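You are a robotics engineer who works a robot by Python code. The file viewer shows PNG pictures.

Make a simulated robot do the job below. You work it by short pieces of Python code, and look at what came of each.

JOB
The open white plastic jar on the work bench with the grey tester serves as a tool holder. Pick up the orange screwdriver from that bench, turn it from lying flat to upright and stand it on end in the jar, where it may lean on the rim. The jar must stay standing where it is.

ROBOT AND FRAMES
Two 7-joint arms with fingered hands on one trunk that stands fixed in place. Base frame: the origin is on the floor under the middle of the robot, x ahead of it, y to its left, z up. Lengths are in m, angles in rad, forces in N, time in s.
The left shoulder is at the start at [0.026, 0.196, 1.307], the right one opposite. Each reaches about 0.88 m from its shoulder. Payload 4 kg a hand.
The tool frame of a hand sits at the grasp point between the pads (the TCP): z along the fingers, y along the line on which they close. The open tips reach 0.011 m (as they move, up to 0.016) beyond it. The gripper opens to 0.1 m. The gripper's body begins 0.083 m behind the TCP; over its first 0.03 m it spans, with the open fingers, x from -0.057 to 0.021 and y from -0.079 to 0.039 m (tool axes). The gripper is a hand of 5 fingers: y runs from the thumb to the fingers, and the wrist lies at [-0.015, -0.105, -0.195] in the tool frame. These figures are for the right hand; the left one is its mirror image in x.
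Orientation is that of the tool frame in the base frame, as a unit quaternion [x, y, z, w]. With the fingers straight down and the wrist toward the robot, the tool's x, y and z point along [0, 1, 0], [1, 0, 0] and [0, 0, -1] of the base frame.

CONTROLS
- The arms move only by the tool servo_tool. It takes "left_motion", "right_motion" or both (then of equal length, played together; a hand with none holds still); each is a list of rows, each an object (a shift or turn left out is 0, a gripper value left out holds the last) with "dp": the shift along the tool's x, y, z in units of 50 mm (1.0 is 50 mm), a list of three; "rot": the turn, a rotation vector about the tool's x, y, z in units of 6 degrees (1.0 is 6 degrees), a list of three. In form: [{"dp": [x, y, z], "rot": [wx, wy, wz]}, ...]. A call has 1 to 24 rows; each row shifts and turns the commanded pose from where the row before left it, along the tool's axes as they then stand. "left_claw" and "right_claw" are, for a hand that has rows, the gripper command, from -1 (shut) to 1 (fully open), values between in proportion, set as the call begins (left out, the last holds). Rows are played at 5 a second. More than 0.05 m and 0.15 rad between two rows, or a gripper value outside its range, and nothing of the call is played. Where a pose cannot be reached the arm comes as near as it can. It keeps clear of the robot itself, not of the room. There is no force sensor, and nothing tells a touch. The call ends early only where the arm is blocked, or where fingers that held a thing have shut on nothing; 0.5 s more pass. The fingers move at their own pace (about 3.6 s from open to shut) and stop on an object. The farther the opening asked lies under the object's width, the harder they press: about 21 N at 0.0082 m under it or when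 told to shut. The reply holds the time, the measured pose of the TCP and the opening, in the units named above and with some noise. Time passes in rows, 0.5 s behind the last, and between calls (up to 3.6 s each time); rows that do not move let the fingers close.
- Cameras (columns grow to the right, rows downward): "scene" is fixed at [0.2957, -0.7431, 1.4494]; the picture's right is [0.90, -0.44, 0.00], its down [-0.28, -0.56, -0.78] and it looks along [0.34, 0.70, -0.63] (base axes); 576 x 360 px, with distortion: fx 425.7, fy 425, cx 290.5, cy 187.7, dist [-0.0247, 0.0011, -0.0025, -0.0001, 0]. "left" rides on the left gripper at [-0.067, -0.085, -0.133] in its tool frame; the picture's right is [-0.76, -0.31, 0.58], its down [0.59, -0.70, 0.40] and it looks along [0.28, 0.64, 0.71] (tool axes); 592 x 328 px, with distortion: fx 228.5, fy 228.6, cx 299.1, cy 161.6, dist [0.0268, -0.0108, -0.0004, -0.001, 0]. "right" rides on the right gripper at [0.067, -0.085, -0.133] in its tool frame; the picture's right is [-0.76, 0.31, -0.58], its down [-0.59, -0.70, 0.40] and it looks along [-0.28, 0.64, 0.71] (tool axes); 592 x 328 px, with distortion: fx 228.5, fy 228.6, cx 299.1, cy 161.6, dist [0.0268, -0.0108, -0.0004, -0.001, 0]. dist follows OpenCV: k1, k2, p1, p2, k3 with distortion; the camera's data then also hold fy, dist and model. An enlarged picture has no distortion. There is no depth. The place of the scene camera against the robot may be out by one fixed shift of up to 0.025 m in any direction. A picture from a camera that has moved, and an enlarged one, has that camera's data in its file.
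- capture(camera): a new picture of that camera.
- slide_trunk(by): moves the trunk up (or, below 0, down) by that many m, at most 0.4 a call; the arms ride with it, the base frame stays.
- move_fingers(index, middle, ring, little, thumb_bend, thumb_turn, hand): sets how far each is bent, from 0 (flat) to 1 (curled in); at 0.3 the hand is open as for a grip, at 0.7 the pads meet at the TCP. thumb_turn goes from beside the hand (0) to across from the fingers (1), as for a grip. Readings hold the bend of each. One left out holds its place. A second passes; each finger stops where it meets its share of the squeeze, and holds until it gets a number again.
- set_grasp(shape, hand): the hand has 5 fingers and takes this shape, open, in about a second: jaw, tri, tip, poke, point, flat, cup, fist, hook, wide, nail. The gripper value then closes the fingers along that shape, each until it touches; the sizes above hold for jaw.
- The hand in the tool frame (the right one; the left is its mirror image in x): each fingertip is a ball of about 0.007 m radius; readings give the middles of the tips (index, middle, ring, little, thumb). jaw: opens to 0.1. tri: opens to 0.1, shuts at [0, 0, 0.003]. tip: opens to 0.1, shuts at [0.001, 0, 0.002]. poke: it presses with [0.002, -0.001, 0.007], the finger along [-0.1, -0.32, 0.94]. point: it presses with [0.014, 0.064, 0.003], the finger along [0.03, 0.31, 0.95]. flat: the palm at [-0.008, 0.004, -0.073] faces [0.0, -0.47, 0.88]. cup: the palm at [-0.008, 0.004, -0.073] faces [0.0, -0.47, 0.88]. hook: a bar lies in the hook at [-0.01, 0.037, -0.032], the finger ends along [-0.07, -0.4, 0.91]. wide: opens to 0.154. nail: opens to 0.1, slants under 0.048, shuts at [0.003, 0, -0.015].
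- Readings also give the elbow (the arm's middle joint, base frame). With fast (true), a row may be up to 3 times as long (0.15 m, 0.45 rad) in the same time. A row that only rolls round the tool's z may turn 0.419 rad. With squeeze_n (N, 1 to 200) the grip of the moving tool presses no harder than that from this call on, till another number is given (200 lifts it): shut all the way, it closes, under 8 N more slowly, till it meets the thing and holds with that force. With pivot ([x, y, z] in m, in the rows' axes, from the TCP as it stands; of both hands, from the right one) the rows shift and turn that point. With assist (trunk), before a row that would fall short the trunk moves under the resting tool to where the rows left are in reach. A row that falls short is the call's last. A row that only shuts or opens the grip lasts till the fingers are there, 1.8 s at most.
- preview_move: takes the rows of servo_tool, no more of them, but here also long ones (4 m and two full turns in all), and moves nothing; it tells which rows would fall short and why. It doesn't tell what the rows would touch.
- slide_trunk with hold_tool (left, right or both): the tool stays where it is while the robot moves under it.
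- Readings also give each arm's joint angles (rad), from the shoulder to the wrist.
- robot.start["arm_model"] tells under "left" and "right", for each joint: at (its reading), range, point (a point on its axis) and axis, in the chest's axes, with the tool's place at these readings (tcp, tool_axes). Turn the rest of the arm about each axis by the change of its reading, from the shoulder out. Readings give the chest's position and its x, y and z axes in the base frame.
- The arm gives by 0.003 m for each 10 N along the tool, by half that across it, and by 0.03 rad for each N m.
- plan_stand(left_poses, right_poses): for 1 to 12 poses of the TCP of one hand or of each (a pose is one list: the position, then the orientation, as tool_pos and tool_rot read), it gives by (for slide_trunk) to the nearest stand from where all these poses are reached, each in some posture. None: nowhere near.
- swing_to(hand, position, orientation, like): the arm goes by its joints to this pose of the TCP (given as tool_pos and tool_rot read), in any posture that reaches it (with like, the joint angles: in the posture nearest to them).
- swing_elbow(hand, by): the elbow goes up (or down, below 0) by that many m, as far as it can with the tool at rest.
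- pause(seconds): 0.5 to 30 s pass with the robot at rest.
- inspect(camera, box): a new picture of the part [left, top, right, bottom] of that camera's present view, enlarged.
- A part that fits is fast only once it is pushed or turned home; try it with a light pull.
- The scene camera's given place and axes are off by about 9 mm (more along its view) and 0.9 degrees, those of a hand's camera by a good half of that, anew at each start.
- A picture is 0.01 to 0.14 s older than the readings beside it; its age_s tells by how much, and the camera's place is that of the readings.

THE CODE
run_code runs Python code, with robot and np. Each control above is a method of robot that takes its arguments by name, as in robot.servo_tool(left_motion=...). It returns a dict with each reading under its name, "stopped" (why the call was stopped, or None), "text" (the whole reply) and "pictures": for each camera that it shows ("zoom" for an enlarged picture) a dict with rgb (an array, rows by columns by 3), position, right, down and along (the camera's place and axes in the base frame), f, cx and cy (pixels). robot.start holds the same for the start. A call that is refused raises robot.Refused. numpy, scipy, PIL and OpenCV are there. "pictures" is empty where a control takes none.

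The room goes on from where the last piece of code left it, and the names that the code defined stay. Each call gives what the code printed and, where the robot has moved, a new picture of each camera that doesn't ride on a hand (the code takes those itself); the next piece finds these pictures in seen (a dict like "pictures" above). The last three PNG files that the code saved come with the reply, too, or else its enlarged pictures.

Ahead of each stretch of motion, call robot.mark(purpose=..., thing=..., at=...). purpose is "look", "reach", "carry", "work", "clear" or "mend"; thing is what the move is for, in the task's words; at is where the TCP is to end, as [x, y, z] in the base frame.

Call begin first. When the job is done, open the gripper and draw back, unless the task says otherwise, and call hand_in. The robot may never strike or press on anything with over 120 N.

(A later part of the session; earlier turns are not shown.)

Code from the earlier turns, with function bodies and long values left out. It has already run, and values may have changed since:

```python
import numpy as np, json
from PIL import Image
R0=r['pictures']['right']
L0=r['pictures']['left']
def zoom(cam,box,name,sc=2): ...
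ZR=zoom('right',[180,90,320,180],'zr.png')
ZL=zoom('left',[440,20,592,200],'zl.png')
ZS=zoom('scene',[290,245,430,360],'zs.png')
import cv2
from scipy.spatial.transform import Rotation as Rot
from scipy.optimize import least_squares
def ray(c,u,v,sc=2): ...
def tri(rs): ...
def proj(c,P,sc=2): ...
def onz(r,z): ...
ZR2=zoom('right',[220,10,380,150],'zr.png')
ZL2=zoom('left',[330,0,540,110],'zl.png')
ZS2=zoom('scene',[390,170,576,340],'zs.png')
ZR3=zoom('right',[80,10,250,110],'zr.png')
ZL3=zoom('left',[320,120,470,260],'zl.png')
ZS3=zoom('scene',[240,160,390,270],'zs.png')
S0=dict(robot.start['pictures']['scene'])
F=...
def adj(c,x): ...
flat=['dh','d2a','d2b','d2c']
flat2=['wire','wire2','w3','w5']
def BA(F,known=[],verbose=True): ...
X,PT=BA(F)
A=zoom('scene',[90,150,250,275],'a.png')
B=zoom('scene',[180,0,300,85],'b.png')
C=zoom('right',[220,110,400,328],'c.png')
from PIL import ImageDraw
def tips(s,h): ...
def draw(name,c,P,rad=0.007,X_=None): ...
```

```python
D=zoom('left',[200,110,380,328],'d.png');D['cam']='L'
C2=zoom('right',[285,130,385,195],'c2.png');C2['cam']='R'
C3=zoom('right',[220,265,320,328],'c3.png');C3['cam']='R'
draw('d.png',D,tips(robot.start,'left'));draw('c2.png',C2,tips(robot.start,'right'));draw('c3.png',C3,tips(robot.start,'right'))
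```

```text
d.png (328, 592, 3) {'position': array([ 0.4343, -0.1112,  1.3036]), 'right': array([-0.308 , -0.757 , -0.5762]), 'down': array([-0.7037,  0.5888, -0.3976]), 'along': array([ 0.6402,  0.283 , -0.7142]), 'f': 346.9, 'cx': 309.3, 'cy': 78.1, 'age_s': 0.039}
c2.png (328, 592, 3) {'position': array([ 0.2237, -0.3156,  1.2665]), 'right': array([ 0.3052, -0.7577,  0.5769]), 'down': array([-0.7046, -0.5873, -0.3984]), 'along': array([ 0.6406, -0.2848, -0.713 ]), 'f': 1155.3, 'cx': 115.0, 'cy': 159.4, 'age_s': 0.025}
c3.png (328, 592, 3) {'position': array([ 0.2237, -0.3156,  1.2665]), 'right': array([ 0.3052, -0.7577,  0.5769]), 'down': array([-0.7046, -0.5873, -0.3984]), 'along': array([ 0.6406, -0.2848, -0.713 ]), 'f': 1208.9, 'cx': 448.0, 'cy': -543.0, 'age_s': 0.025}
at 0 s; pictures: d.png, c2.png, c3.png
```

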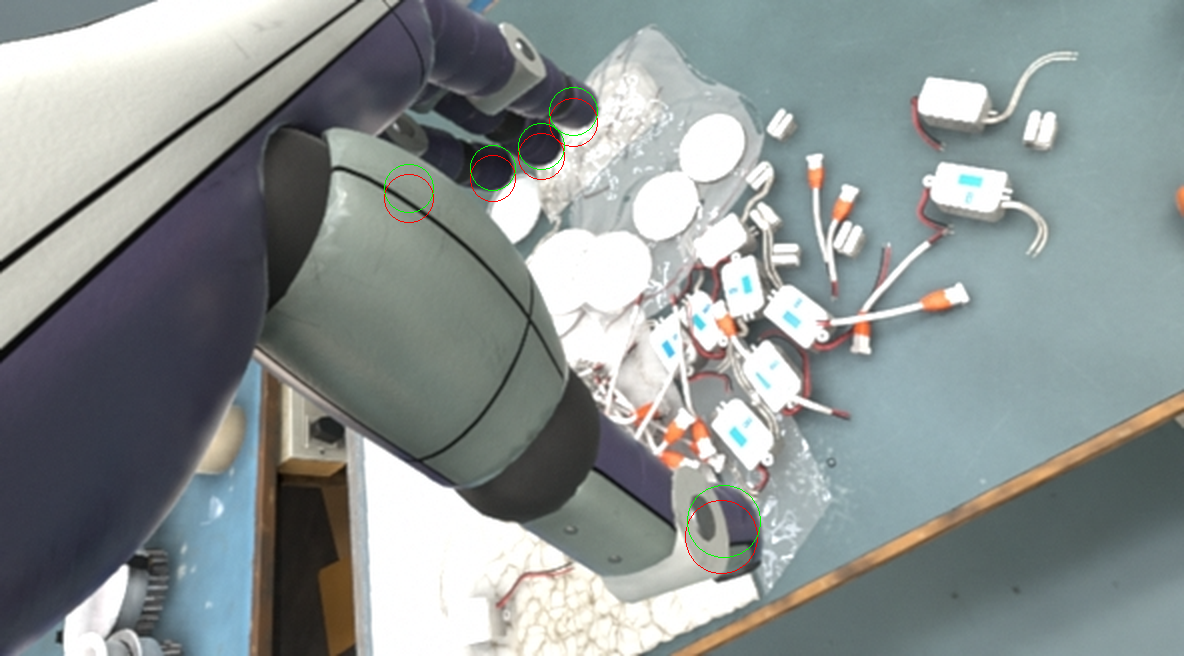

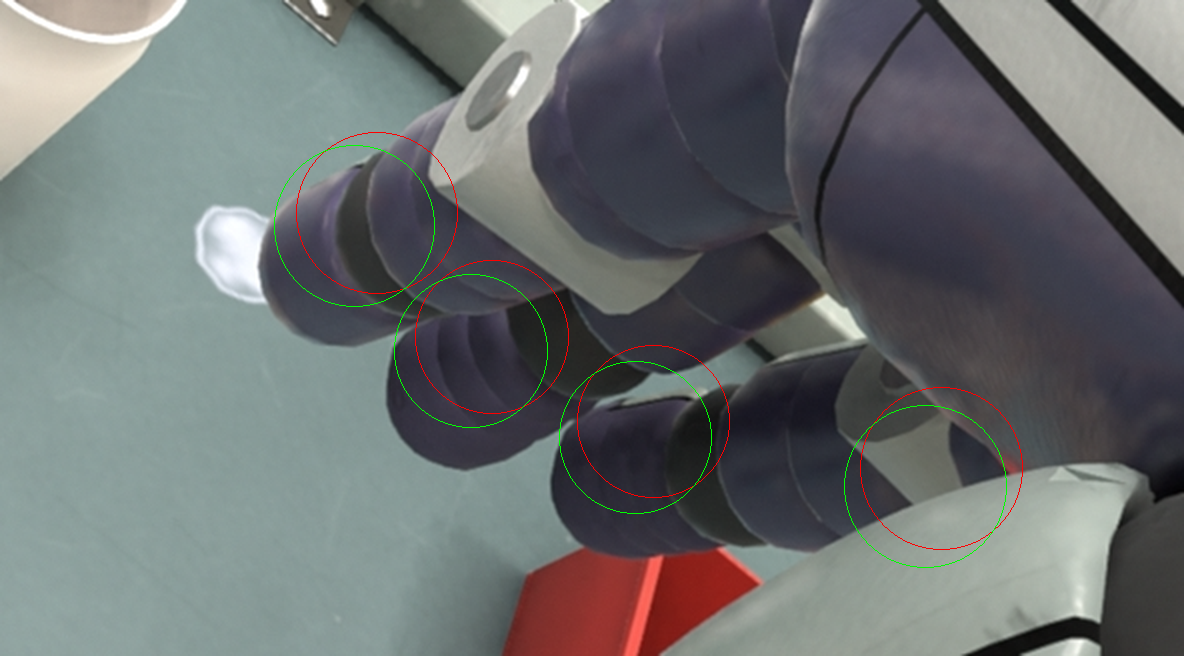

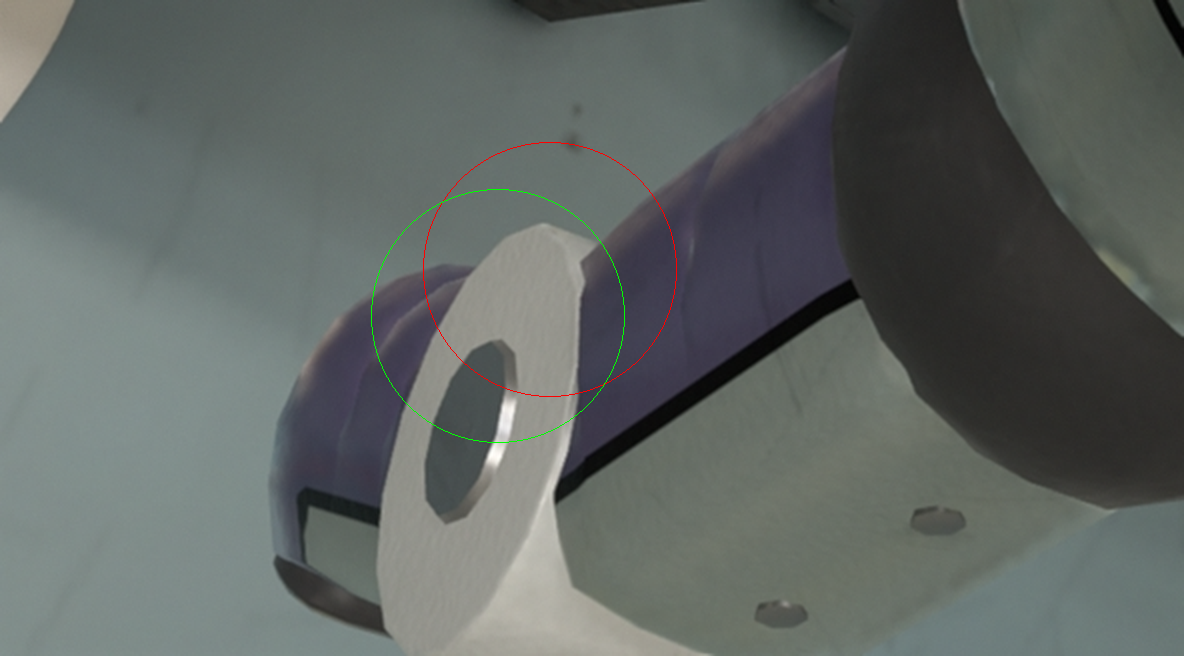

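```python
tr=tips(robot.start,'right');tl=tips(robot.start,'left')
KN=[(tl[4],B,314,592,4),(tl[0],B,814,486,4),(tr[4],A,299,590,5),(tr[2],A,928,472,8),
(tr[0],C2,342,263,9),(tr[1],C2,466,391,9),(tr[2],C2,630,480,9),(tr[4],C3,420,425,25),
(tl[0],D,571,105,3),(tl[1],D,538,143,3),(tl[2],D,490,167,3),(tl[4],D,720,524,7)]
X,PT=BA(F,KN)
# rim fit
def rimpts(c,ell,thr):
    im=c['rgb'].astype(float).min(2); 
    from scipy.ndimage import map_coordinates
    e=cv2.fitEllipse(np.array(ell,np.float32)); (cx,cy),(a,b),an=e; an=np.radians(an); out=[]
    for t in np.linspace(0,2*np.pi,40,endpoint=False):
        d=np.array([a/2*np.cos(t),b/2*np.sin(t)]); d=np.array([[np.cos(an),-np.sin(an)],[np.sin(an),np.cos(an)]])@d
        s=np.linspace(0.9,1.1,61); pts=np.array([cx,cy])+s[:,None]*d
        v=map_coordinates(im,[(pts[:,1]+.5)/2-.5,(pts[:,0]+.5)/2-.5],order=1)
        w=np.clip(v-v.max()+12,0,None); out.append((pts*w[:,None]).sum(0)/w.sum())
    return np.array(out)
rim=[(ZR,rimpts(ZR,[(724,170),(780,118),(860,150),(920,255),(860,320),(770,275)],0)),
(ZL,rimpts(ZL,[(816,190),(880,118),(980,92),(1074,145),(1000,220),(900,241)],0)),
(ZS,rimpts(ZS,[(667,180),(720,106),(790,92),(900,135),(949,220),(840,308),(720,268)],0))]
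def fitrim(rim,X):
    def f(p):
        o=[]
        for c,pts in rim:
            cc=adj(c,X)
            for u,v in pts: o.append(np.linalg.norm(onz(ray(cc,u,v),p[2])[:2]-p[:2])-p[3])
        return np.array(o)
    s=least_squares(f,[.66,-.4,.86,.04]); return s.x,s.fun.std()
print(fitrim(rim,X))
```

```text
12.657500764248116
[[ 0.0042 -0.0037  0.0062  0.0044 -0.0048 -0.0084]
 [ 0.0009  0.0028  0.0027 -0.0065 -0.0015  0.0015]
 [-0.0188 -0.0058 -0.0178  0.0118 -0.0001  0.0084]]
hole [ 0.5731 -0.2425  0.7934] [0.002  0.0013 0.003 ]
neck [ 0.5689 -0.3306  0.7739] [0.0021 0.0013 0.0033]
tip [ 0.5686 -0.432   0.7668] [0.0023 0.0016 0.0033]
blk [ 0.5679 -0.4169  0.7692] [0.0022 0.0015 0.0033]
wire [ 0.7103 -0.2623  0.7636] [0.0028 0.0015 0.0037]
wire2 [ 0.6036 -0.1468  0.7635] [0.0022 0.0016 0.0036]
brk [ 0.8206 -0.4968  0.7647] [0.0042 0.0019 0.0042]
dh [ 0.7491 -0.4     0.7644] [0.0033 0.0016 0.0038]
d2a [ 0.819  -0.4053  0.7645] [0.0039 0.0017 0.0038]
d2b [ 0.8191 -0.4217  0.7645] [0.0039 0.0017 0.0038]
d2c [ 0.8189 -0.4381  0.7645] [0.004  0.0018 0.0039]
T [ 0.9483 -0.3773  0.7838] [0.0049 0.0017 0.0044]
lcd1 [ 0.9367 -0.2927  0.7797] [0.0047 0.0018 0.0044]
lcd2 [ 0.961  -0.2928  0.7805] [0.0049 0.0018 0.0045]
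lcd3 [ 0.9597 -0.353   0.781 ] [0.005  0.0018 0.0045]
lcd4 [ 0.9362 -0.3528  0.7804] [0.0047 0.0017 0.0044]
red [ 0.8602 -0.5087  0.8031] [0.0044 0.0018 0.004 ]
teal [ 0.6627 -0.1472  0.7869] [0.0024 0.0016 0.0036]
ring [ 0.6811 -0.1246  0.7848] [0.0025 0.0017 0.0037]
blue [0.6464 0.0192 0.7862] [0.0025 0.0026 0.0042]
ring2 [0.6236 0.0045 0.7849] [0.0023 0.0024 0.0041]
w3 [ 0.6676 -0.072   0.7644] [0.0025 0.002  0.004 ]
w4 [0.5704 0.0217 0.7621] [0.0022 0.0025 0.0042]
w5 [ 0.7077 -0.1504  0.7644] [0.0027 0.0018 0.0039]
(array([ 0.6644, -0.3849,  0.8694,  0.0399]), np.float64(0.00016358104957615383))
at 0 s; pictures: none, as the robot has not moved
```

```python
H=zoom('scene',[295,255,355,320],'h.png');H['cam']='S'
HR=zoom('right',[185,108,265,160],'hr.png');HR['cam']='R'
HL=zoom('left',[475,135,565,195],'hl.png');HL['cam']='L'
ax=(PT['neck']-PT['tip']);ax/=np.linalg.norm(ax);print(ax)
for n,c in (('h.png',H),('hr.png',HR),('hl.png',HL)):
    im=Image.open(n).convert('RGB');d=ImageDraw.Draw(im);cc=adj(c,X)
    for s in np.arange(-0.04,0.121,0.01):
        p=PT['neck']+ax*s; w=np.cross(ax,p-cc['position']);w/=np.linalg.norm(w)
        for r_,col in ((0,'red'),(.01,'yellow'),(-.01,'yellow'),(.015,'lime'),(-.015,'lime'),(.02,'cyan'),(-.02,'cyan')):
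            u,v=proj(cc,p+w*r_)[0]; d.ellipse([u-2,v-2,u+2,v+2],fill=col)
        u,v=proj(cc,p)[0]; d.text((u+5,v),'%d'%round(s*1000),fill='white')
    im.save(n)
```

```text
h.png (358, 576, 3) {'position': array([ 0.2957, -0.7431,  1.4494]), 'right': array([ 0.8962, -0.4437,  0.    ]), 'down': array([-0.2793, -0.5642, -0.777 ]), 'along': array([ 0.3447,  0.6963, -0.6295]), 'f': 2320.8, 'cx': 98.9, 'cy': -368.3, 'age_s': 0.05}
hr.png (328, 592, 3) {'position': array([ 0.2237, -0.3156,  1.2665]), 'right': array([ 0.3052, -0.7577,  0.5769]), 'down': array([-0.7046, -0.5873, -0.3984]), 'along': array([ 0.6406, -0.2848, -0.713 ]), 'f': 1446.4, 'cx': 761.9, 'cy': 338.0, 'age_s': 0.025}
hl.png (328, 592, 3) {'position': array([ 0.4343, -0.1112,  1.3036]), 'right': array([-0.308 , -0.757 , -0.5762]), 'down': array([-0.7037,  0.5888, -0.3976]), 'along': array([ 0.6402,  0.283 , -0.7142]), 'f': 1262.3, 'cx': -910.4, 'cy': 145.2, 'age_s': 0.039}
[0.003  0.9976 0.0698]
at 0 s; pictures: h.png, hr.png, hl.png
```

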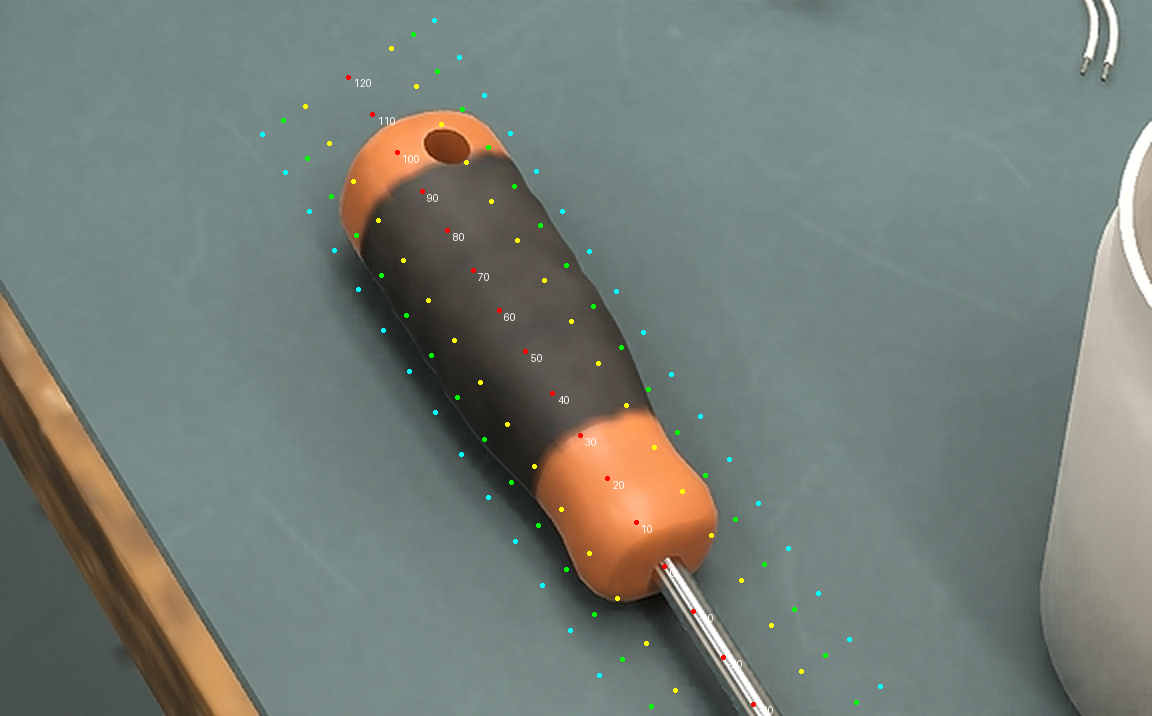

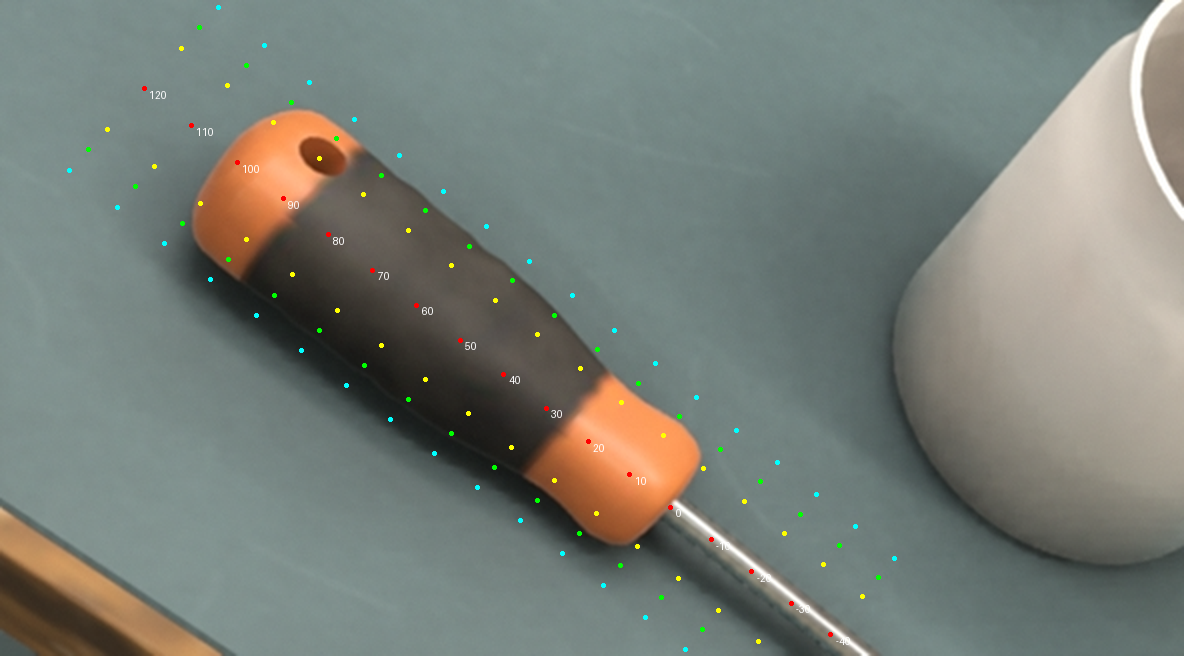

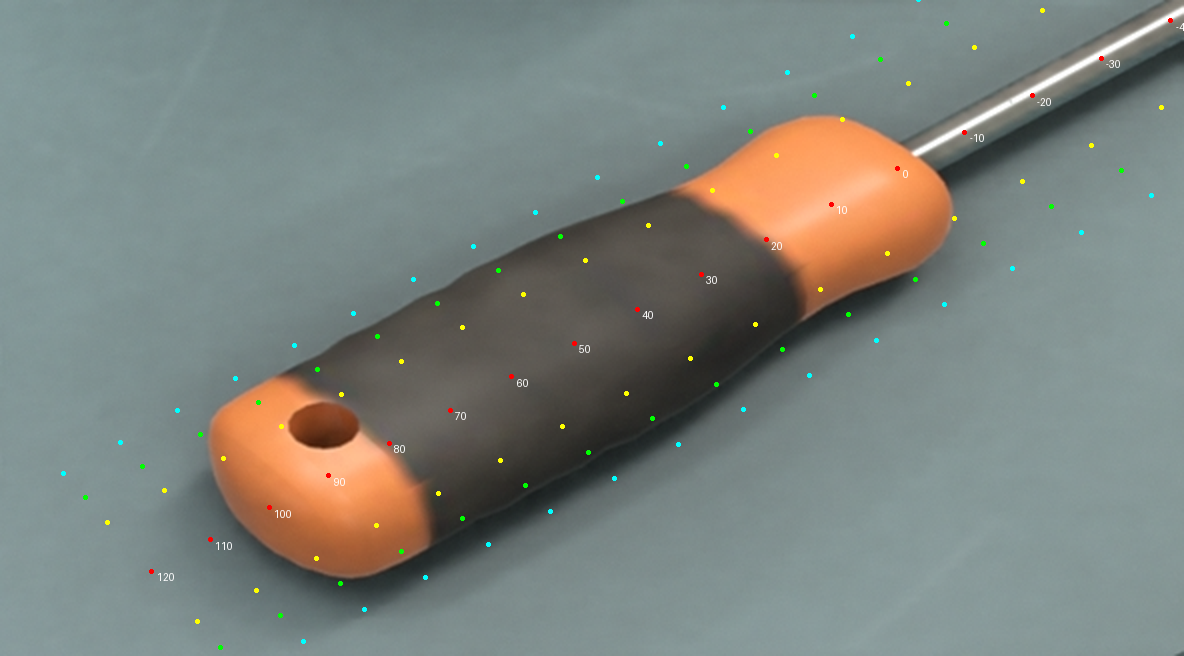

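```python
from scipy.spatial.transform import Slerp
def rows_from(p0,R0_,poses):
    rows=[];p=np.array(p0);R=R0_
    for q,Q in poses:
        rows.append({'dp':(R.inv().apply(np.array(q)-p)/0.05).tolist(),'rot':((R.inv()*Q).as_rotvec()/np.radians(6)).tolist()})
        p=np.array(q);R=Q
    return rows
def pose(s): return np.array(s['right_tool_pos']),Rot.from_quat(s['right_tool_rot'])
Rdown=Rot.from_matrix(np.array([[0,1,0],[1,0,0],[0,0,-1]]).T)
def Rup(a):
    a=np.radians(a); return Rot.from_matrix(np.array([[0,0,1],[np.sin(a),-np.cos(a),0],[np.cos(a),np.sin(a),0]]).T)
p0,Q0=pose(robot.start)
G=np.array([0.5695,-0.260,0.784])
for a in (0,20,40,60,90):
    ps=[(G+[0,0,.09],Rdown),(G,Rdown),(G+[0,0,.1],Rdown),([.62,-.32,1.07],Rup(a)),([.664,-.385,1.07],Rup(a)),([.664,-.385,.94],Rup(a))]
    r=robot.preview_move(right_motion=rows_from(p0,Q0,ps)); print(a,r['text'])
print(r.keys())
```

```text
0 right hand would fall short: row 6 (row 6: joint 7 at its end (1 is at the shoulder); short by 0.046 m and 0.0 rad; another posture of the arm reaches the last pose; with assist the robot looks for a place from which the rows are in reach)
right fingertips at the last pose, as now bent (base frame): [[0.663, -0.44, 0.947], [0.667, -0.442, 0.93], [0.663, -0.442, 0.913], [0.642, -0.438, 0.898], [0.666, -0.327, 0.941]]
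20 every row is in reach
right fingertips at the last pose, as now bent (base frame): [[0.682, -0.437, 0.947], [0.686, -0.438, 0.93], [0.683, -0.439, 0.913], [0.661, -0.442, 0.898], [0.646, -0.33, 0.941]]
40 every row is in reach
right fingertips at the last pose, as now bent (base frame): [[0.698, -0.428, 0.947], [0.703, -0.427, 0.93], [0.7, -0.429, 0.913], [0.681, -0.44, 0.898], [0.628, -0.339, 0.941]]
60 every row is in reach
right fingertips at the last pose, as now bent (base frame): [[0.711, -0.413, 0.947], [0.714, -0.41, 0.93], [0.712, -0.414, 0.913], [0.699, -0.43, 0.898], [0.614, -0.354, 0.941]]
90 right hand would fall short: row 5, 6 (row 5: the arm is stretched; short by 0.044 m and 0.0 rad; the last pose is in reach with the trunk moved by -0.3 m; with assist the robot looks for a place from which the rows are in reach)
right fingertips at the last pose, as now bent (base frame): [[0.718, -0.385, 0.947], [0.72, -0.381, 0.93], [0.72, -0.385, 0.913], [0.716, -0.406, 0.898], [0.605, -0.382, 0.941]]
dict_keys(['stopped', 'text', 'right hand would fall short', 'right fingertips at the last pose, as now bent (base frame)', 'pictures'])
at 0 s; pictures: scene
```

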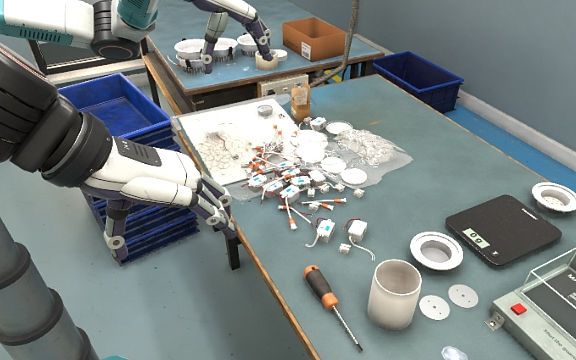

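```python
AM=robot.start['arm_model']['right']
CP=np.array(robot.start['chest position']);CA=np.array(robot.start['chest axes']).T
def fk(q):
    Rm=np.eye(3);t=np.zeros(3);pts=[];axs=[]
    for i in range(7):
        a=np.array(AM['axis'][i]);a/=np.linalg.norm(a);p=np.array(AM['point'][i])
        pts.append(CP+CA@(Rm@p+t));axs.append(CA@Rm@a)
        Ri=Rot.from_rotvec(a*(q[i]-AM['at'][i])).as_matrix()
        t=t+Rm@(p-Ri@p);Rm=Rm@Ri
    return CP+CA@(Rm@np.array(AM['tcp'])+t),Rot.from_matrix(CA@Rm@np.array(AM['tool_axes']).T),np.array(pts),np.array(axs)
LIM=np.array(AM['range'])
def ik(q,p,R):
    q=np.array(q)
    for _ in range(30):
        P,Q,pts,axs=fk(q); e=np.r_[p-P,(R*Q.inv()).as_rotvec()]
        if np.linalg.norm(e)<1e-5:break
        J=np.vstack([np.cross(axs,P-pts).T,axs.T])
        q=np.clip(q+J.T@np.linalg.solve(J@J.T+1e-5*np.eye(6),e),LIM[:,0],LIM[:,1])
    return q,np.linalg.norm(e)
def follow(q,ps):
    for p,R in ps:
        P,Q,_,_=fk(q);sl=Slerp([0,1],Rot.concatenate([Q,R]))
        for t in np.linspace(0,1,15)[1:]: q,e=ik(q,P+(np.array(p)-P)*t,sl(t))
        print(q.round(2),round(e,4),'elbow',fk(q)[2][3].round(2),'wrist',fk(q)[2][5].round(2))
    return q
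print(LIM.T)
for a in (30,45,60):
    print(a);follow(robot.start['right_joint angles'],[(G+[0,0,.09],Rdown),(G,Rdown),(G+[0,0,.1],Rdown),([.62,-.32,1.07],Rup(a)),([.664,-.385,1.07],Rup(a)),([.664,-.385,.94],Rup(a))])
```

```text
[[-1.1519 -0.4014 -2.5656  0.0349 -2.8623 -2.0071 -3.002 ]
 [ 2.9671  2.5656  2.5656  2.5133  2.8623  2.0071  3.002 ]]
30
[-1.15  2.57  0.32  1.63  0.25 -0.42  2.33] 0.1983 elbow [ 0.31 -0.38  1.39] wrist [ 0.48 -0.3   1.14]
[-1.15  2.57  0.28  1.55 -0.04 -0.49  2.66] 0.4331 elbow [ 0.31 -0.38  1.39] wrist [ 0.5  -0.32  1.14]
[-1.15  2.57  0.32  1.65  0.29 -0.42  2.28] 0.1704 elbow [ 0.31 -0.38  1.39] wrist [ 0.48 -0.29  1.14]
[-1.15  2.03  0.87  1.99 -0.51 -1.33  3.  ] 0.8542 elbow [ 0.19 -0.49  1.36] wrist [ 0.42 -0.3   1.24]
[-1.15  1.98  0.93  1.79 -0.53 -1.11  3.  ] 0.9116 elbow [ 0.18 -0.5   1.35] wrist [ 0.45 -0.36  1.26]
[-1.15  2.08  0.83  1.76 -0.53 -1.38  3.  ] 1.0907 elbow [ 0.21 -0.49  1.36] wrist [ 0.46 -0.34  1.24]
45
[-1.15  2.57  0.32  1.63  0.25 -0.42  2.33] 0.1983 elbow [ 0.31 -0.38  1.39] wrist [ 0.48 -0.3   1.14]
[-1.15  2.57  0.28  1.55 -0.04 -0.49  2.66] 0.4331 elbow [ 0.31 -0.38  1.39] wrist [ 0.5  -0.32  1.14]
[-1.15  2.57  0.32  1.65  0.29 -0.42  2.28] 0.1704 elbow [ 0.31 -0.38  1.39] wrist [ 0.48 -0.29  1.14]
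[-1.15  1.93  0.87  1.9  -0.75 -0.97  3.  ] 1.0524 elbow [ 0.16 -0.51  1.34] wrist [ 0.42 -0.36  1.23]
[-1.15  1.9   0.95  1.7  -0.81 -0.78  3.  ] 1.1611 elbow [ 0.16 -0.51  1.34] wrist [ 0.45 -0.42  1.27]
[-1.15  2.02  0.8   1.66 -0.78 -1.09  3.  ] 1.3099 elbow [ 0.19 -0.5   1.35] wrist [ 0.47 -0.4   1.23]
60
[-1.15  2.57  0.32  1.63  0.25 -0.42  2.33] 0.1983 elbow [ 0.31 -0.38  1.39] wrist [ 0.48 -0.3   1.14]
[-1.15  2.57  0.28  1.55 -0.04 -0.49  2.66] 0.4331 elbow [ 0.31 -0.38  1.39] wrist [ 0.5  -0.32  1.14]
[-1.15  2.57  0.32  1.65  0.29 -0.42  2.28] 0.1704 elbow [ 0.31 -0.38  1.39] wrist [ 0.48 -0.29  1.14]
[-1.15  2.49  0.02  1.48  2.06  1.28  1.75] 0.1672 elbow [ 0.29 -0.4   1.38] wrist [ 0.46 -0.44  1.12]
[-1.15  2.47 -0.    1.18  1.99  1.25  1.99] 0.2902 elbow [ 0.29 -0.41  1.38] wrist [ 0.5  -0.5   1.17]
[ 0.79  0.53 -0.55  0.21 -0.27  1.    2.48] 0.0005 elbow [ 0.26 -0.36  1.11] wrist [ 0.48 -0.5   0.93]
at 0 s; pictures: none, as the robot has not moved
```

```python
def ik2(q0,p,R,q2=None):
    def f(q):
        P,Q,_,_=fk(q); o=list((p-P)*10)+list((R*Q.inv()).as_rotvec())
        if q2 is not None:o.append((q[1]-q2)*0.1)
        return o
    s=least_squares(f,q0,bounds=(LIM[:,0],LIM[:,1]));return s.x,np.linalg.norm(s.fun[:6])
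qn=np.array([0.5,0.6,-0.5,1.2,0,0.3,1.5])
for nm,p,R in (('pre',G+[0,0,.09],Rdown),('g',G,Rdown),('hi40',np.array([.664,-.385,1.07]),Rup(40)),('lo40',np.array([.664,-.385,.94]),Rup(40))):
    print(nm)
    for q2 in (0.2,0.5,0.8,1.1,1.4):
        q,e=ik2(qn,p,R,q2);print(q.round(2),round(e,4),fk(q)[2][3].round(2),fk(q)[2][5].round(2))
from scipy.interpolate import CubicSpline
def bez(P,n,ease=True):
    from math import comb
    P=np.array(P,float);m=len(P)-1;T=np.linspace(0,1,400)
    C=sum(comb(m,i)*((1-T)**(m-i)*T**i)[:,None]*P[i] for i in range(m+1))
    L=np.r_[0,np.cumsum(np.linalg.norm(np.diff(C,axis=0),axis=1))];L/=L[-1]
    t=np.linspace(0,1,n+1)[1:]; s=0.7*(3*t*t-2*t**3)+0.3*t if ease else t
    return np.stack([np.interp(s,L,C[:,k]) for k in range(3)],1),s
PRE=G+[0,0,.075]
pts,s=bez([p0,PRE+[-0.03,-0.015,.13],PRE],16)
sl=Slerp([0,1],Rot.concatenate([Q0,Rdown]))
rows1=rows_from(p0,Q0,[(p,sl(min(t,1))) for p,t in zip(pts,s)])
print(max(np.linalg.norm(r['dp']) for r in rows1))
print(robot.preview_move(right_motion=rows1)['text'])
```

```text
pre
[ 0.32  0.2   0.02  1.6   0.2  -1.26 -0.01] 0.0 [ 0.16 -0.27  0.99] [ 0.46 -0.27  1.07]
[ 0.37  0.5  -0.32  1.6   0.38 -1.16  0.32] 0.0 [ 0.16 -0.35  1.03] [ 0.46 -0.27  1.07]
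[ 0.62  0.8  -0.86  1.6   0.55 -0.98  0.72] 0.0 [ 0.19 -0.43  1.11] [ 0.46 -0.27  1.07]
[ 1.09  0.92 -1.57  1.6   0.63 -0.78  1.1 ] 0.001 [ 0.23 -0.45  1.2 ] [ 0.46 -0.28  1.07]
[ 1.09  0.92 -1.57  1.6   0.63 -0.78  1.1 ] 0.0026 [ 0.23 -0.45  1.2 ] [ 0.46 -0.28  1.07]
g
[ 0.29  0.2  -0.03  1.36  0.21 -0.98 -0.02] 0.0 [ 0.15 -0.26  0.99] [ 0.46 -0.27  0.98]
[ 0.37  0.5  -0.47  1.36  0.37 -0.88  0.38] 0.0 [ 0.16 -0.35  1.03] [ 0.46 -0.27  0.98]
[ 0.95  0.79 -1.57  1.36  0.5  -0.63  1.16] 0.0001 [ 0.24 -0.42  1.15] [ 0.46 -0.27  0.98]
[ 0.95  0.79 -1.57  1.36  0.5  -0.62  1.16] 0.0015 [ 0.24 -0.42  1.15] [ 0.46 -0.28  0.98]
[ 0.95  0.79 -1.57  1.36  0.49 -0.62  1.16] 0.003 [ 0.24 -0.42  1.15] [ 0.46 -0.28  0.98]
hi40
[ 0.39  0.2   0.46  1.41  1.19 -0.6   0.46] 0.0 [ 0.17 -0.28  1.01] [ 0.45 -0.43  1.06]
[ 0.3   0.5   0.1   1.41  1.36 -0.28  0.69] 0.0 [ 0.14 -0.36  1.03] [ 0.45 -0.43  1.06]
[ 0.32  0.77 -0.26  1.41 -0.63 -0.02  3.  ] 0.0005 [ 0.13 -0.43  1.08] [ 0.45 -0.43  1.06]
[ 0.33  0.78 -0.28  1.41 -0.61 -0.03  3.  ] 0.006 [ 0.13 -0.43  1.08] [ 0.45 -0.43  1.06]
[ 0.33  0.79 -0.29  1.42 -0.6  -0.03  3.  ] 0.0113 [ 0.13 -0.44  1.08] [ 0.45 -0.43  1.06]
lo40
[ 0.42  0.2   0.48  0.96 -1.32  0.59  2.83] 0.0 [ 0.18 -0.28  1.01] [ 0.45 -0.43  0.92]
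[ 0.36  0.5  -0.13  0.96 -0.24  0.35  2.31] 0.0 [ 0.16 -0.36  1.03] [ 0.45 -0.43  0.93]
[ 0.6   0.8  -1.02  0.96  1.22  0.55  1.51] 0.0 [ 0.18 -0.42  1.1 ] [ 0.45 -0.43  0.93]
[ 0.85  0.85 -1.57  0.96  1.62  0.73  1.46] 0.002 [ 0.21 -0.43  1.14] [ 0.45 -0.43  0.93]
[ 0.85  0.85 -1.57  0.97  1.62  0.73  1.46] 0.0043 [ 0.21 -0.44  1.14] [ 0.45 -0.43  0.93]
0.6855767901788719
every row is in reach
right fingertips at the last pose, as now bent (base frame): [[0.624, -0.254, 0.86], [0.626, -0.271, 0.856], [0.626, -0.288, 0.86], [0.622, -0.303, 0.881], [0.511, -0.26, 0.857]]
at 0 s; pictures: scene
```

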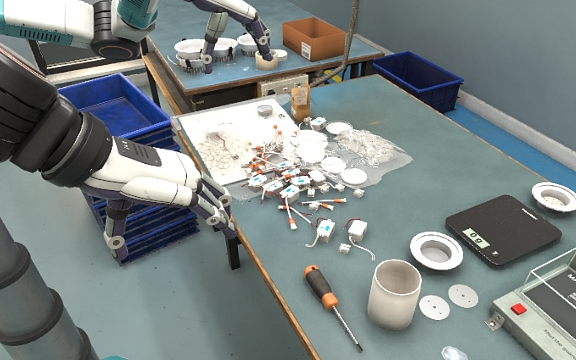

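```python
robot.mark(purpose='reach',thing='orange screwdriver',at=G.tolist())
st=robot.servo_tool(right_motion=rows1,right_claw=0.35)
print(st['text'])
st1=st
W1=robot.capture(camera='right')['pictures']['right'];W1['cam']='R';Image.fromarray(W1['rgb']).resize((1184,656),Image.LANCZOS).save('w.png')
def overlay(n,c,neck,ax,X_=None):
    im=Image.open(n).convert('RGB');d=ImageDraw.Draw(im);cc=adj(c,X if X_ is None else X_)
    for s in np.arange(-0.10,0.101,0.01):
        p=neck+ax*s; w=np.cross(ax,p-cc['position']);w/=np.linalg.norm(w)
        for r_,col in (((0,'red'),(.017,'lime'),(-.017,'lime')) if s>0.035 else ((0,'red'),)):
            u,v=proj(cc,p+w*r_)[0]; d.ellipse([u-2,v-2,u+2,v+2],fill=col)
    im.save(n)
overlay('w.png',W1,PT['neck'],ax)
draw('w.png',W1,np.array(list(PT.values())),0.002)
```

```text
t: 5.0
left_tool_pos: [0.5199, -0.0438, 1.1704]
left_tool_rot: [0.707, 0.707, -0.001, -0.001]
left_gripper_width: 0.1001
left_shape: jaw
left_bend: [0.3, 0.3, 0.3, 0.3, 0.3, 0.98]
left_fingertips: [[-0.0054, 0.0553, 0.0], [0.0106, 0.057, 0.0042], [0.0272, 0.059, 0.0002], [0.0427, 0.0528, -0.0202], [-0.0009, -0.0577, 0.0032]]
left_joint angles: [1.143, 0.129, -0.876, 1.827, 0.49, -2.009, 1.016]
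left_elbow: [0.3441, 0.2146, 1.1755]
right_tool_pos: [0.5685, -0.2601, 0.8601]
right_tool_rot: [0.707, 0.707, 0.0, -0.001]
right_gripper_width: 0.066
right_shape: jaw
right_bend: [0.43, 0.43, 0.43, 0.44, 0.44, 0.99]
right_fingertips: [[0.0059, 0.0417, 0.0047], [-0.0111, 0.0409, 0.0034], [-0.0268, 0.0408, -0.0002], [-0.0431, 0.0406, -0.0155], [-0.0002, -0.0423, 0.0023]]
right_joint angles: [0.508, 0.712, -0.686, 1.566, 0.494, -1.009, 0.597]
right_elbow: [0.1752, -0.4073, 1.0786]
right joints allow a turn about the tool's z of: [2.269, -1.92]
trunk travel left (down, up): [-0.504, 0.243]
chest position: [0.0069, -0.0009, 1.3072]
chest axes: [[0.9998, -0.0002, -0.0201], [0.0002, 1.0, 0.0001], [0.0201, -0.0001, 0.9998]]
at 5 s; pictures: scene, w.png
```

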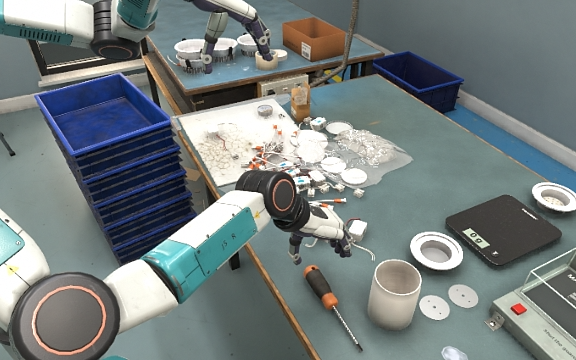

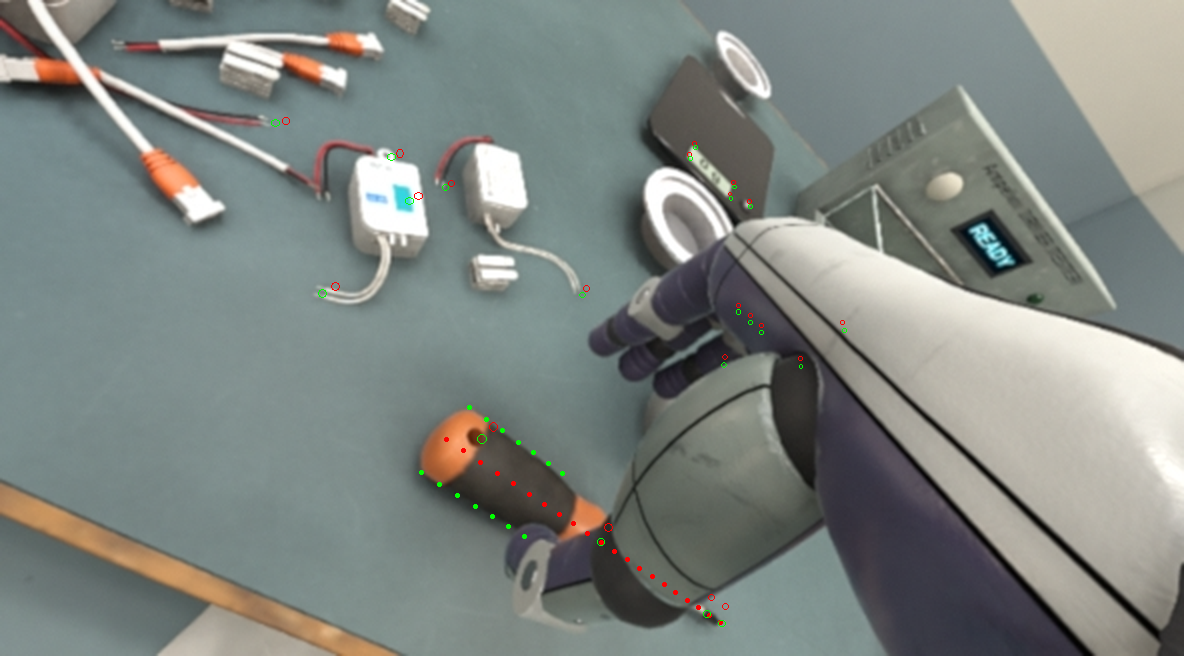

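```python
WA=zoom('right',[120,50,310,160],'a.png');WA['cam']='R'
WB=zoom('right',[195,195,375,325],'b.png');WB['cam']='R'
WC=zoom('right',[310,55,410,115],'c.png');WC['cam']='R'
print(W1['position'],W1['along'])
```

```text
a.png (328, 592, 3) {'position': array([ 0.4856, -0.1913,  0.9926]), 'right': array([ 0.3084, -0.7573,  0.5756]), 'down': array([-0.7034, -0.5889, -0.3979]), 'along': array([ 0.6404, -0.2822, -0.7143]), 'f': 686.2, 'cx': 544.6, 'cy': 332.7, 'age_s': 0.019}
b.png (328, 592, 3) {'position': array([ 0.4856, -0.1913,  0.9926]), 'right': array([ 0.3084, -0.7573,  0.5756]), 'down': array([-0.7034, -0.5889, -0.3979]), 'along': array([ 0.6404, -0.2822, -0.7143]), 'f': 583.6, 'cx': 331.1, 'cy': -84.9, 'age_s': 0.019}
c.png (328, 592, 3) {'position': array([ 0.4856, -0.1913,  0.9926]), 'right': array([ 0.3084, -0.7573,  0.5756]), 'down': array([-0.7034, -0.5889, -0.3979]), 'along': array([ 0.6404, -0.2822, -0.7143]), 'f': 1257.1, 'cx': -37.7, 'cy': 582.6, 'age_s': 0.019}
[ 0.4856 -0.1913  0.9926] [ 0.6404 -0.2822 -0.7143]
at 5 s; pictures: a.png, b.png, c.png
```

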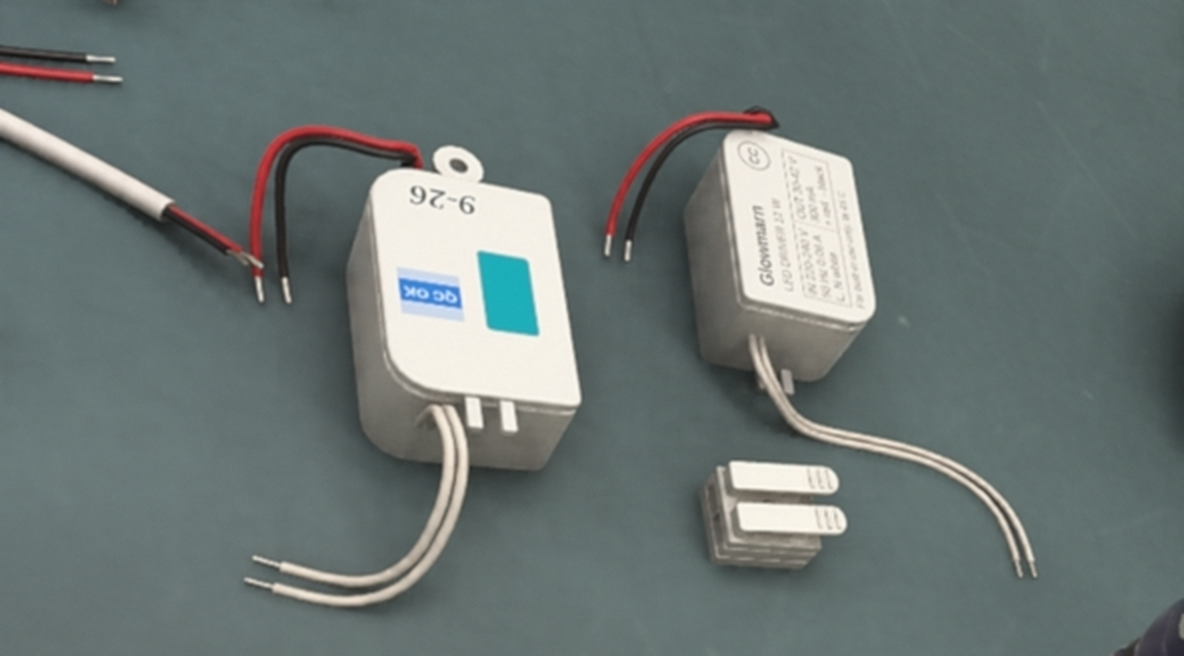

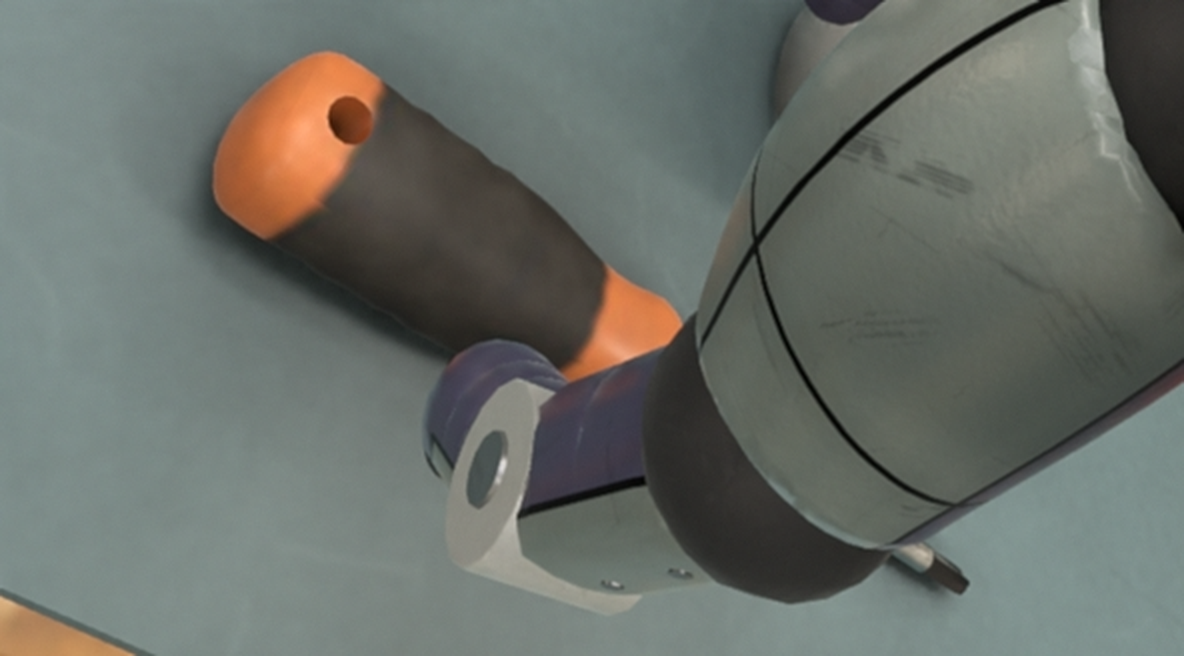

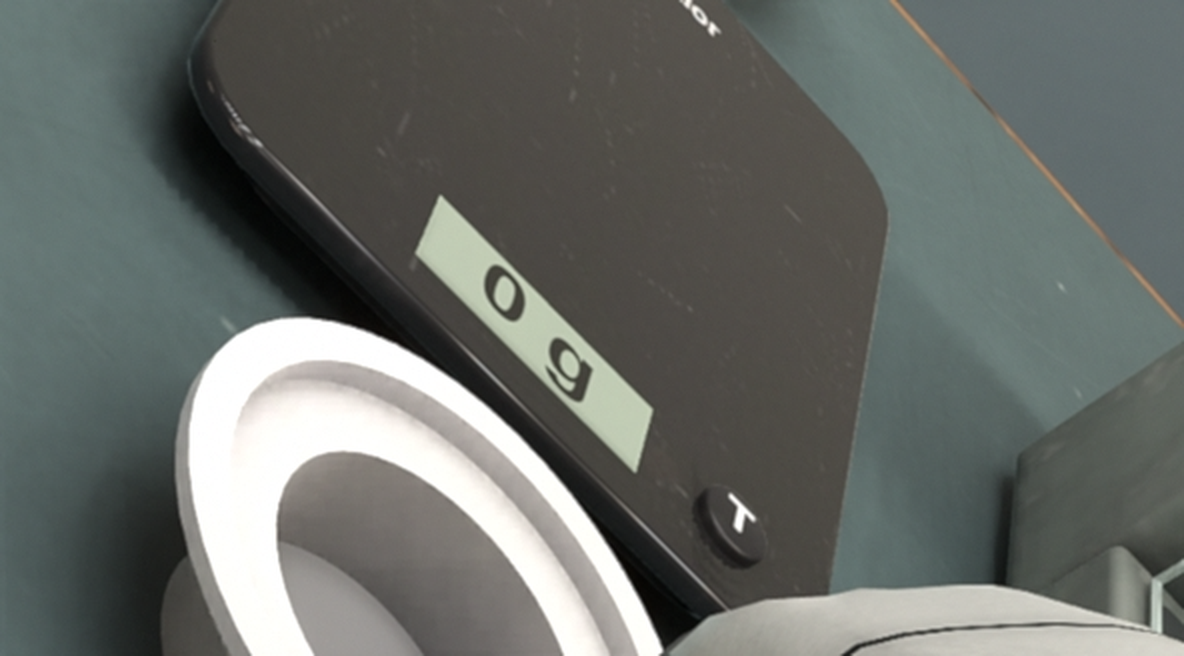

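```python
add={'hole':(WB,350,120),'tip':(WB,965,589),'blk':(WB,928,565),'wire':(WA,1027,577),'wire2':(WA,248,569),'teal':(WA,508,293),'ring':(WA,458,165),'w3':(WA,118,70),'w5':(WA,617,259),
'lcd1':(WC,415,252),'lcd2':(WC,441,195),'lcd3':(WC,653,409),'lcd4':(WC,636,473),'T':(WC,740,513)}
for k,v in add.items(): F[k].append(v)
X,PT=BA(F,KN)
RIM,_=fitrim(rim,X);print(RIM,_)
ax=(PT['neck']-PT['tip']);ax/=np.linalg.norm(ax);print(ax,PT['neck']+ax*.07)
overlay('b.png',WB,PT['neck'],ax)
```

```text
18.07595509819786
[[ 0.0058 -0.0033  0.0079  0.0054 -0.0118 -0.0086]
 [ 0.0019  0.0019  0.0026 -0.0118 -0.0072  0.0028]
 [-0.0176 -0.0057 -0.0177  0.0118 -0.002   0.0091]]
hole [ 0.5737 -0.2405  0.7908] [0.0008 0.0007 0.0012]
neck [ 0.5694 -0.3289  0.7712] [0.0012 0.0009 0.0018]
tip [ 0.5692 -0.4305  0.7639] [0.001  0.0009 0.001 ]
blk [ 0.5685 -0.4153  0.7664] [0.001  0.0009 0.001 ]
wire [ 0.7117 -0.2595  0.7594] [0.0012 0.0007 0.0013]
wire2 [ 0.6044 -0.1436  0.76  ] [0.001  0.0008 0.0016]
brk [ 0.8238 -0.4947  0.7593] [0.0018 0.0011 0.0016]
dh [ 0.7513 -0.3976  0.7599] [0.0014 0.0009 0.0012]
d2a [ 0.8216 -0.4027  0.7599] [0.0017 0.001  0.0013]
d2b [ 0.8217 -0.4191  0.7599] [0.0017 0.001  0.0013]
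d2c [ 0.8215 -0.4356  0.7599] [0.0017 0.001  0.0013]
T [ 0.9523 -0.3741  0.7786] [0.002  0.0009 0.0012]
lcd1 [ 0.9396 -0.2892  0.776 ] [0.002  0.0008 0.0013]
lcd2 [ 0.9644 -0.2896  0.7757] [0.0021 0.0008 0.0013]
lcd3 [ 0.9636 -0.3497  0.7758] [0.002  0.0009 0.0013]
lcd4 [ 0.9395 -0.3497  0.7757] [0.002  0.0009 0.0012]
red [ 0.8635 -0.5067  0.7977] [0.0019 0.0011 0.0015]
teal [ 0.6637 -0.1443  0.7839] [0.0012 0.0007 0.0016]
ring [ 0.6821 -0.1218  0.7818] [0.0014 0.0007 0.0017]
blue [0.6472 0.023  0.7832] [0.0015 0.0014 0.0022]
ring2 [0.6242 0.0081 0.7821] [0.0014 0.0013 0.0022]
w3 [ 0.6687 -0.0685  0.7606] [0.0013 0.001  0.0017]
w4 [0.5706 0.0253 0.7594] [0.0013 0.0014 0.0022]
w5 [ 0.7089 -0.1473  0.7602] [0.0013 0.0007 0.0016]
[ 0.6659 -0.3831  0.8662  0.04  ] 0.00022477287330593574
[0.0017 0.9974 0.0723] [ 0.5695 -0.259   0.7763]
at 5 s; pictures: b.png
```

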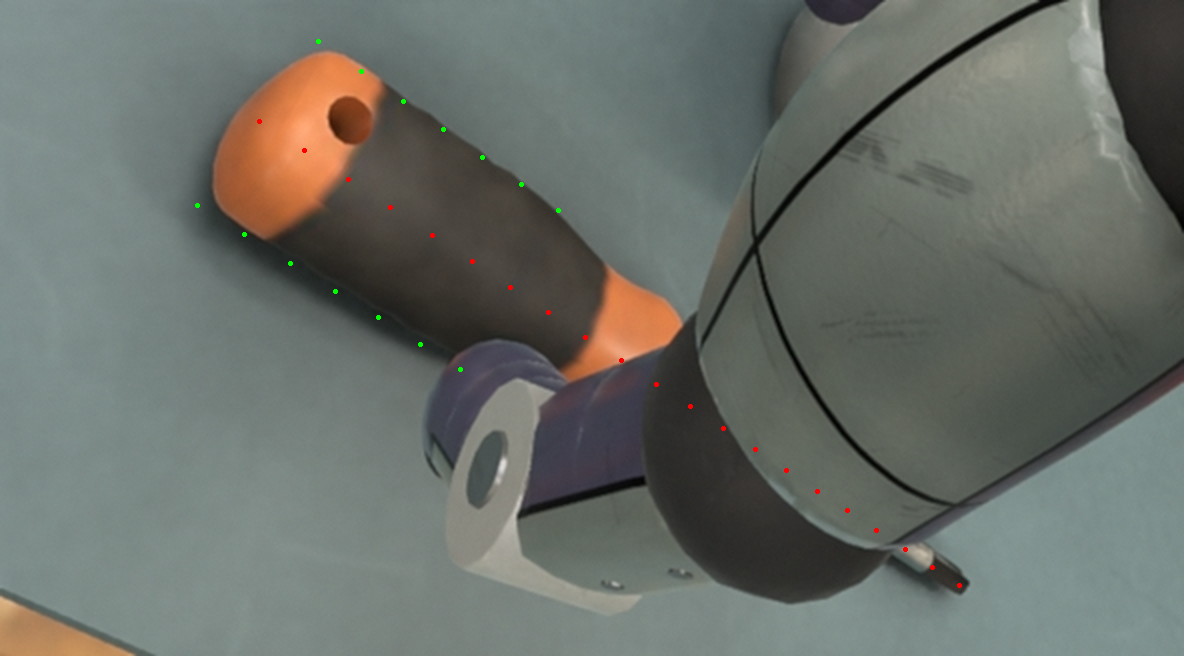

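```python
def frame(x,zhint):
    x=np.array(x,float);x/=np.linalg.norm(x);z=np.array(zhint,float);z=z-x*(x@z);z/=np.linalg.norm(z)
    return Rot.from_matrix(np.stack([x,np.cross(z,x),z],1))
RG=frame(ax,[0,0,-1])
G=PT['neck']+ax*0.072+[0,0,0.001]
def go(st,ctrl,Rend,n,**kw):
    p,Q=pose(st);pts,s=bez([p]+list(ctrl),n);sl=Slerp([0,1],Rot.concatenate([Q,Rend]))
    return robot.servo_tool(right_motion=rows_from(p,Q,[(a,sl(min(t,1))) for a,t in zip(pts,s)]),**kw)
def show(st):
    print('\n'.join(l for l in st['text'].split('\n') if not l.startswith('left') and not l.startswith('chest axes')),'\nstopped',st['stopped'])
robot.mark(purpose='reach',thing='orange screwdriver',at=G.tolist())
st=go(st,[G],RG,7);print(G);show(st)
if np.linalg.norm(pose(st)[0]-G)<0.003 and not st['stopped']:
    st=robot.servo_tool(right_motion=[{'dp':[0,0,0]}],right_claw=-0.54);show(st)
WD=zoom('right',[215,150,415,328],'a.png');WD['cam']='R'
SD=zoom('scene',[280,230,430,360],'b.png');SD['cam']='S'
LD=zoom('left',[450,90,592,220],'c.png');LD['cam']='L'
for n,c in (('a.png',WD),('b.png',SD),('c.png',LD)): overlay(n,c,PT['neck'],ax)
```

```text
[ 0.5695 -0.257   0.7774]
t: 6.9
right_tool_pos: [0.568, -0.2566, 0.776]
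right_tool_rot: [0.706, 0.707, 0.028, -0.024]
right_gripper_width: 0.0673
right_shape: jaw
right_bend: [0.41, 0.43, 0.43, 0.44, 0.44, 0.99]
right_fingertips: [[0.0057, 0.0421, 0.0034], [-0.0111, 0.0409, 0.0034], [-0.0268, 0.0408, -0.0002], [-0.0431, 0.0406, -0.0155], [-0.0002, -0.0423, 0.0023]]
right_joint angles: [0.457, 0.623, -0.7, 1.319, 0.513, -0.754, 0.531]
right_elbow: [0.1669, -0.3795, 1.0581]
right joints allow a turn about the tool's z of: [1.92, -1.222]
trunk travel left (down, up): [-0.504, 0.243]
chest position: [0.007, -0.0009, 1.3072] 
stopped None
t: 10.0
right_tool_pos: [0.5679, -0.2566, 0.7757]
right_tool_rot: [0.706, 0.707, 0.027, -0.025]
right_gripper_width: 0.0315
right_shape: jaw
right_bend: [0.52, 0.56, 0.55, 0.56, 0.65, 1.0]
right_fingertips: [[0.0057, 0.0299, 0.0039], [-0.0112, 0.0263, 0.003], [-0.0262, 0.0266, -0.0004], [-0.0436, 0.0286, -0.0127], [0.001, -0.0068, -0.0009]]
right_joint angles: [0.457, 0.623, -0.7, 1.321, 0.513, -0.756, 0.531]
right_elbow: [0.1669, -0.3795, 1.0581]
right joints allow a turn about the tool's z of: [1.92, -1.222]
trunk travel left (down, up): [-0.504, 0.243]
chest position: [0.0072, -0.0008, 1.3072] 
stopped None
a.png (328, 592, 3) {'position': array([ 0.4834, -0.2002,  0.9147]), 'right': array([ 0.3063, -0.7968,  0.5207]), 'down': array([-0.7021, -0.5585, -0.4417]), 'along': array([ 0.6428, -0.2303, -0.7306]), 'f': 425.5, 'cx': 266.5, 'cy': 21.5, 'age_s': 0.028}
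b.png (358, 576, 3) {'position': array([ 0.2957, -0.7431,  1.4494]), 'right': array([ 0.8962, -0.4437,  0.    ]), 'down': array([-0.2793, -0.5642, -0.777 ]), 'along': array([ 0.3447,  0.6963, -0.6295]), 'f': 1155.9, 'cx': 111.1, 'cy': -115.3, 'age_s': 0.052}
c.png (328, 592, 3) {'position': array([ 0.4344, -0.1111,  1.3034]), 'right': array([-0.3085, -0.7568, -0.5761]), 'down': array([-0.7037,  0.5892, -0.3972]), 'along': array([ 0.64  ,  0.2828, -0.7144]), 'f': 582.4, 'cx': -178.8, 'cy': 180.4, 'age_s': 0.041}
at 10 s; pictures: scene, a.png, b.png, c.png
```

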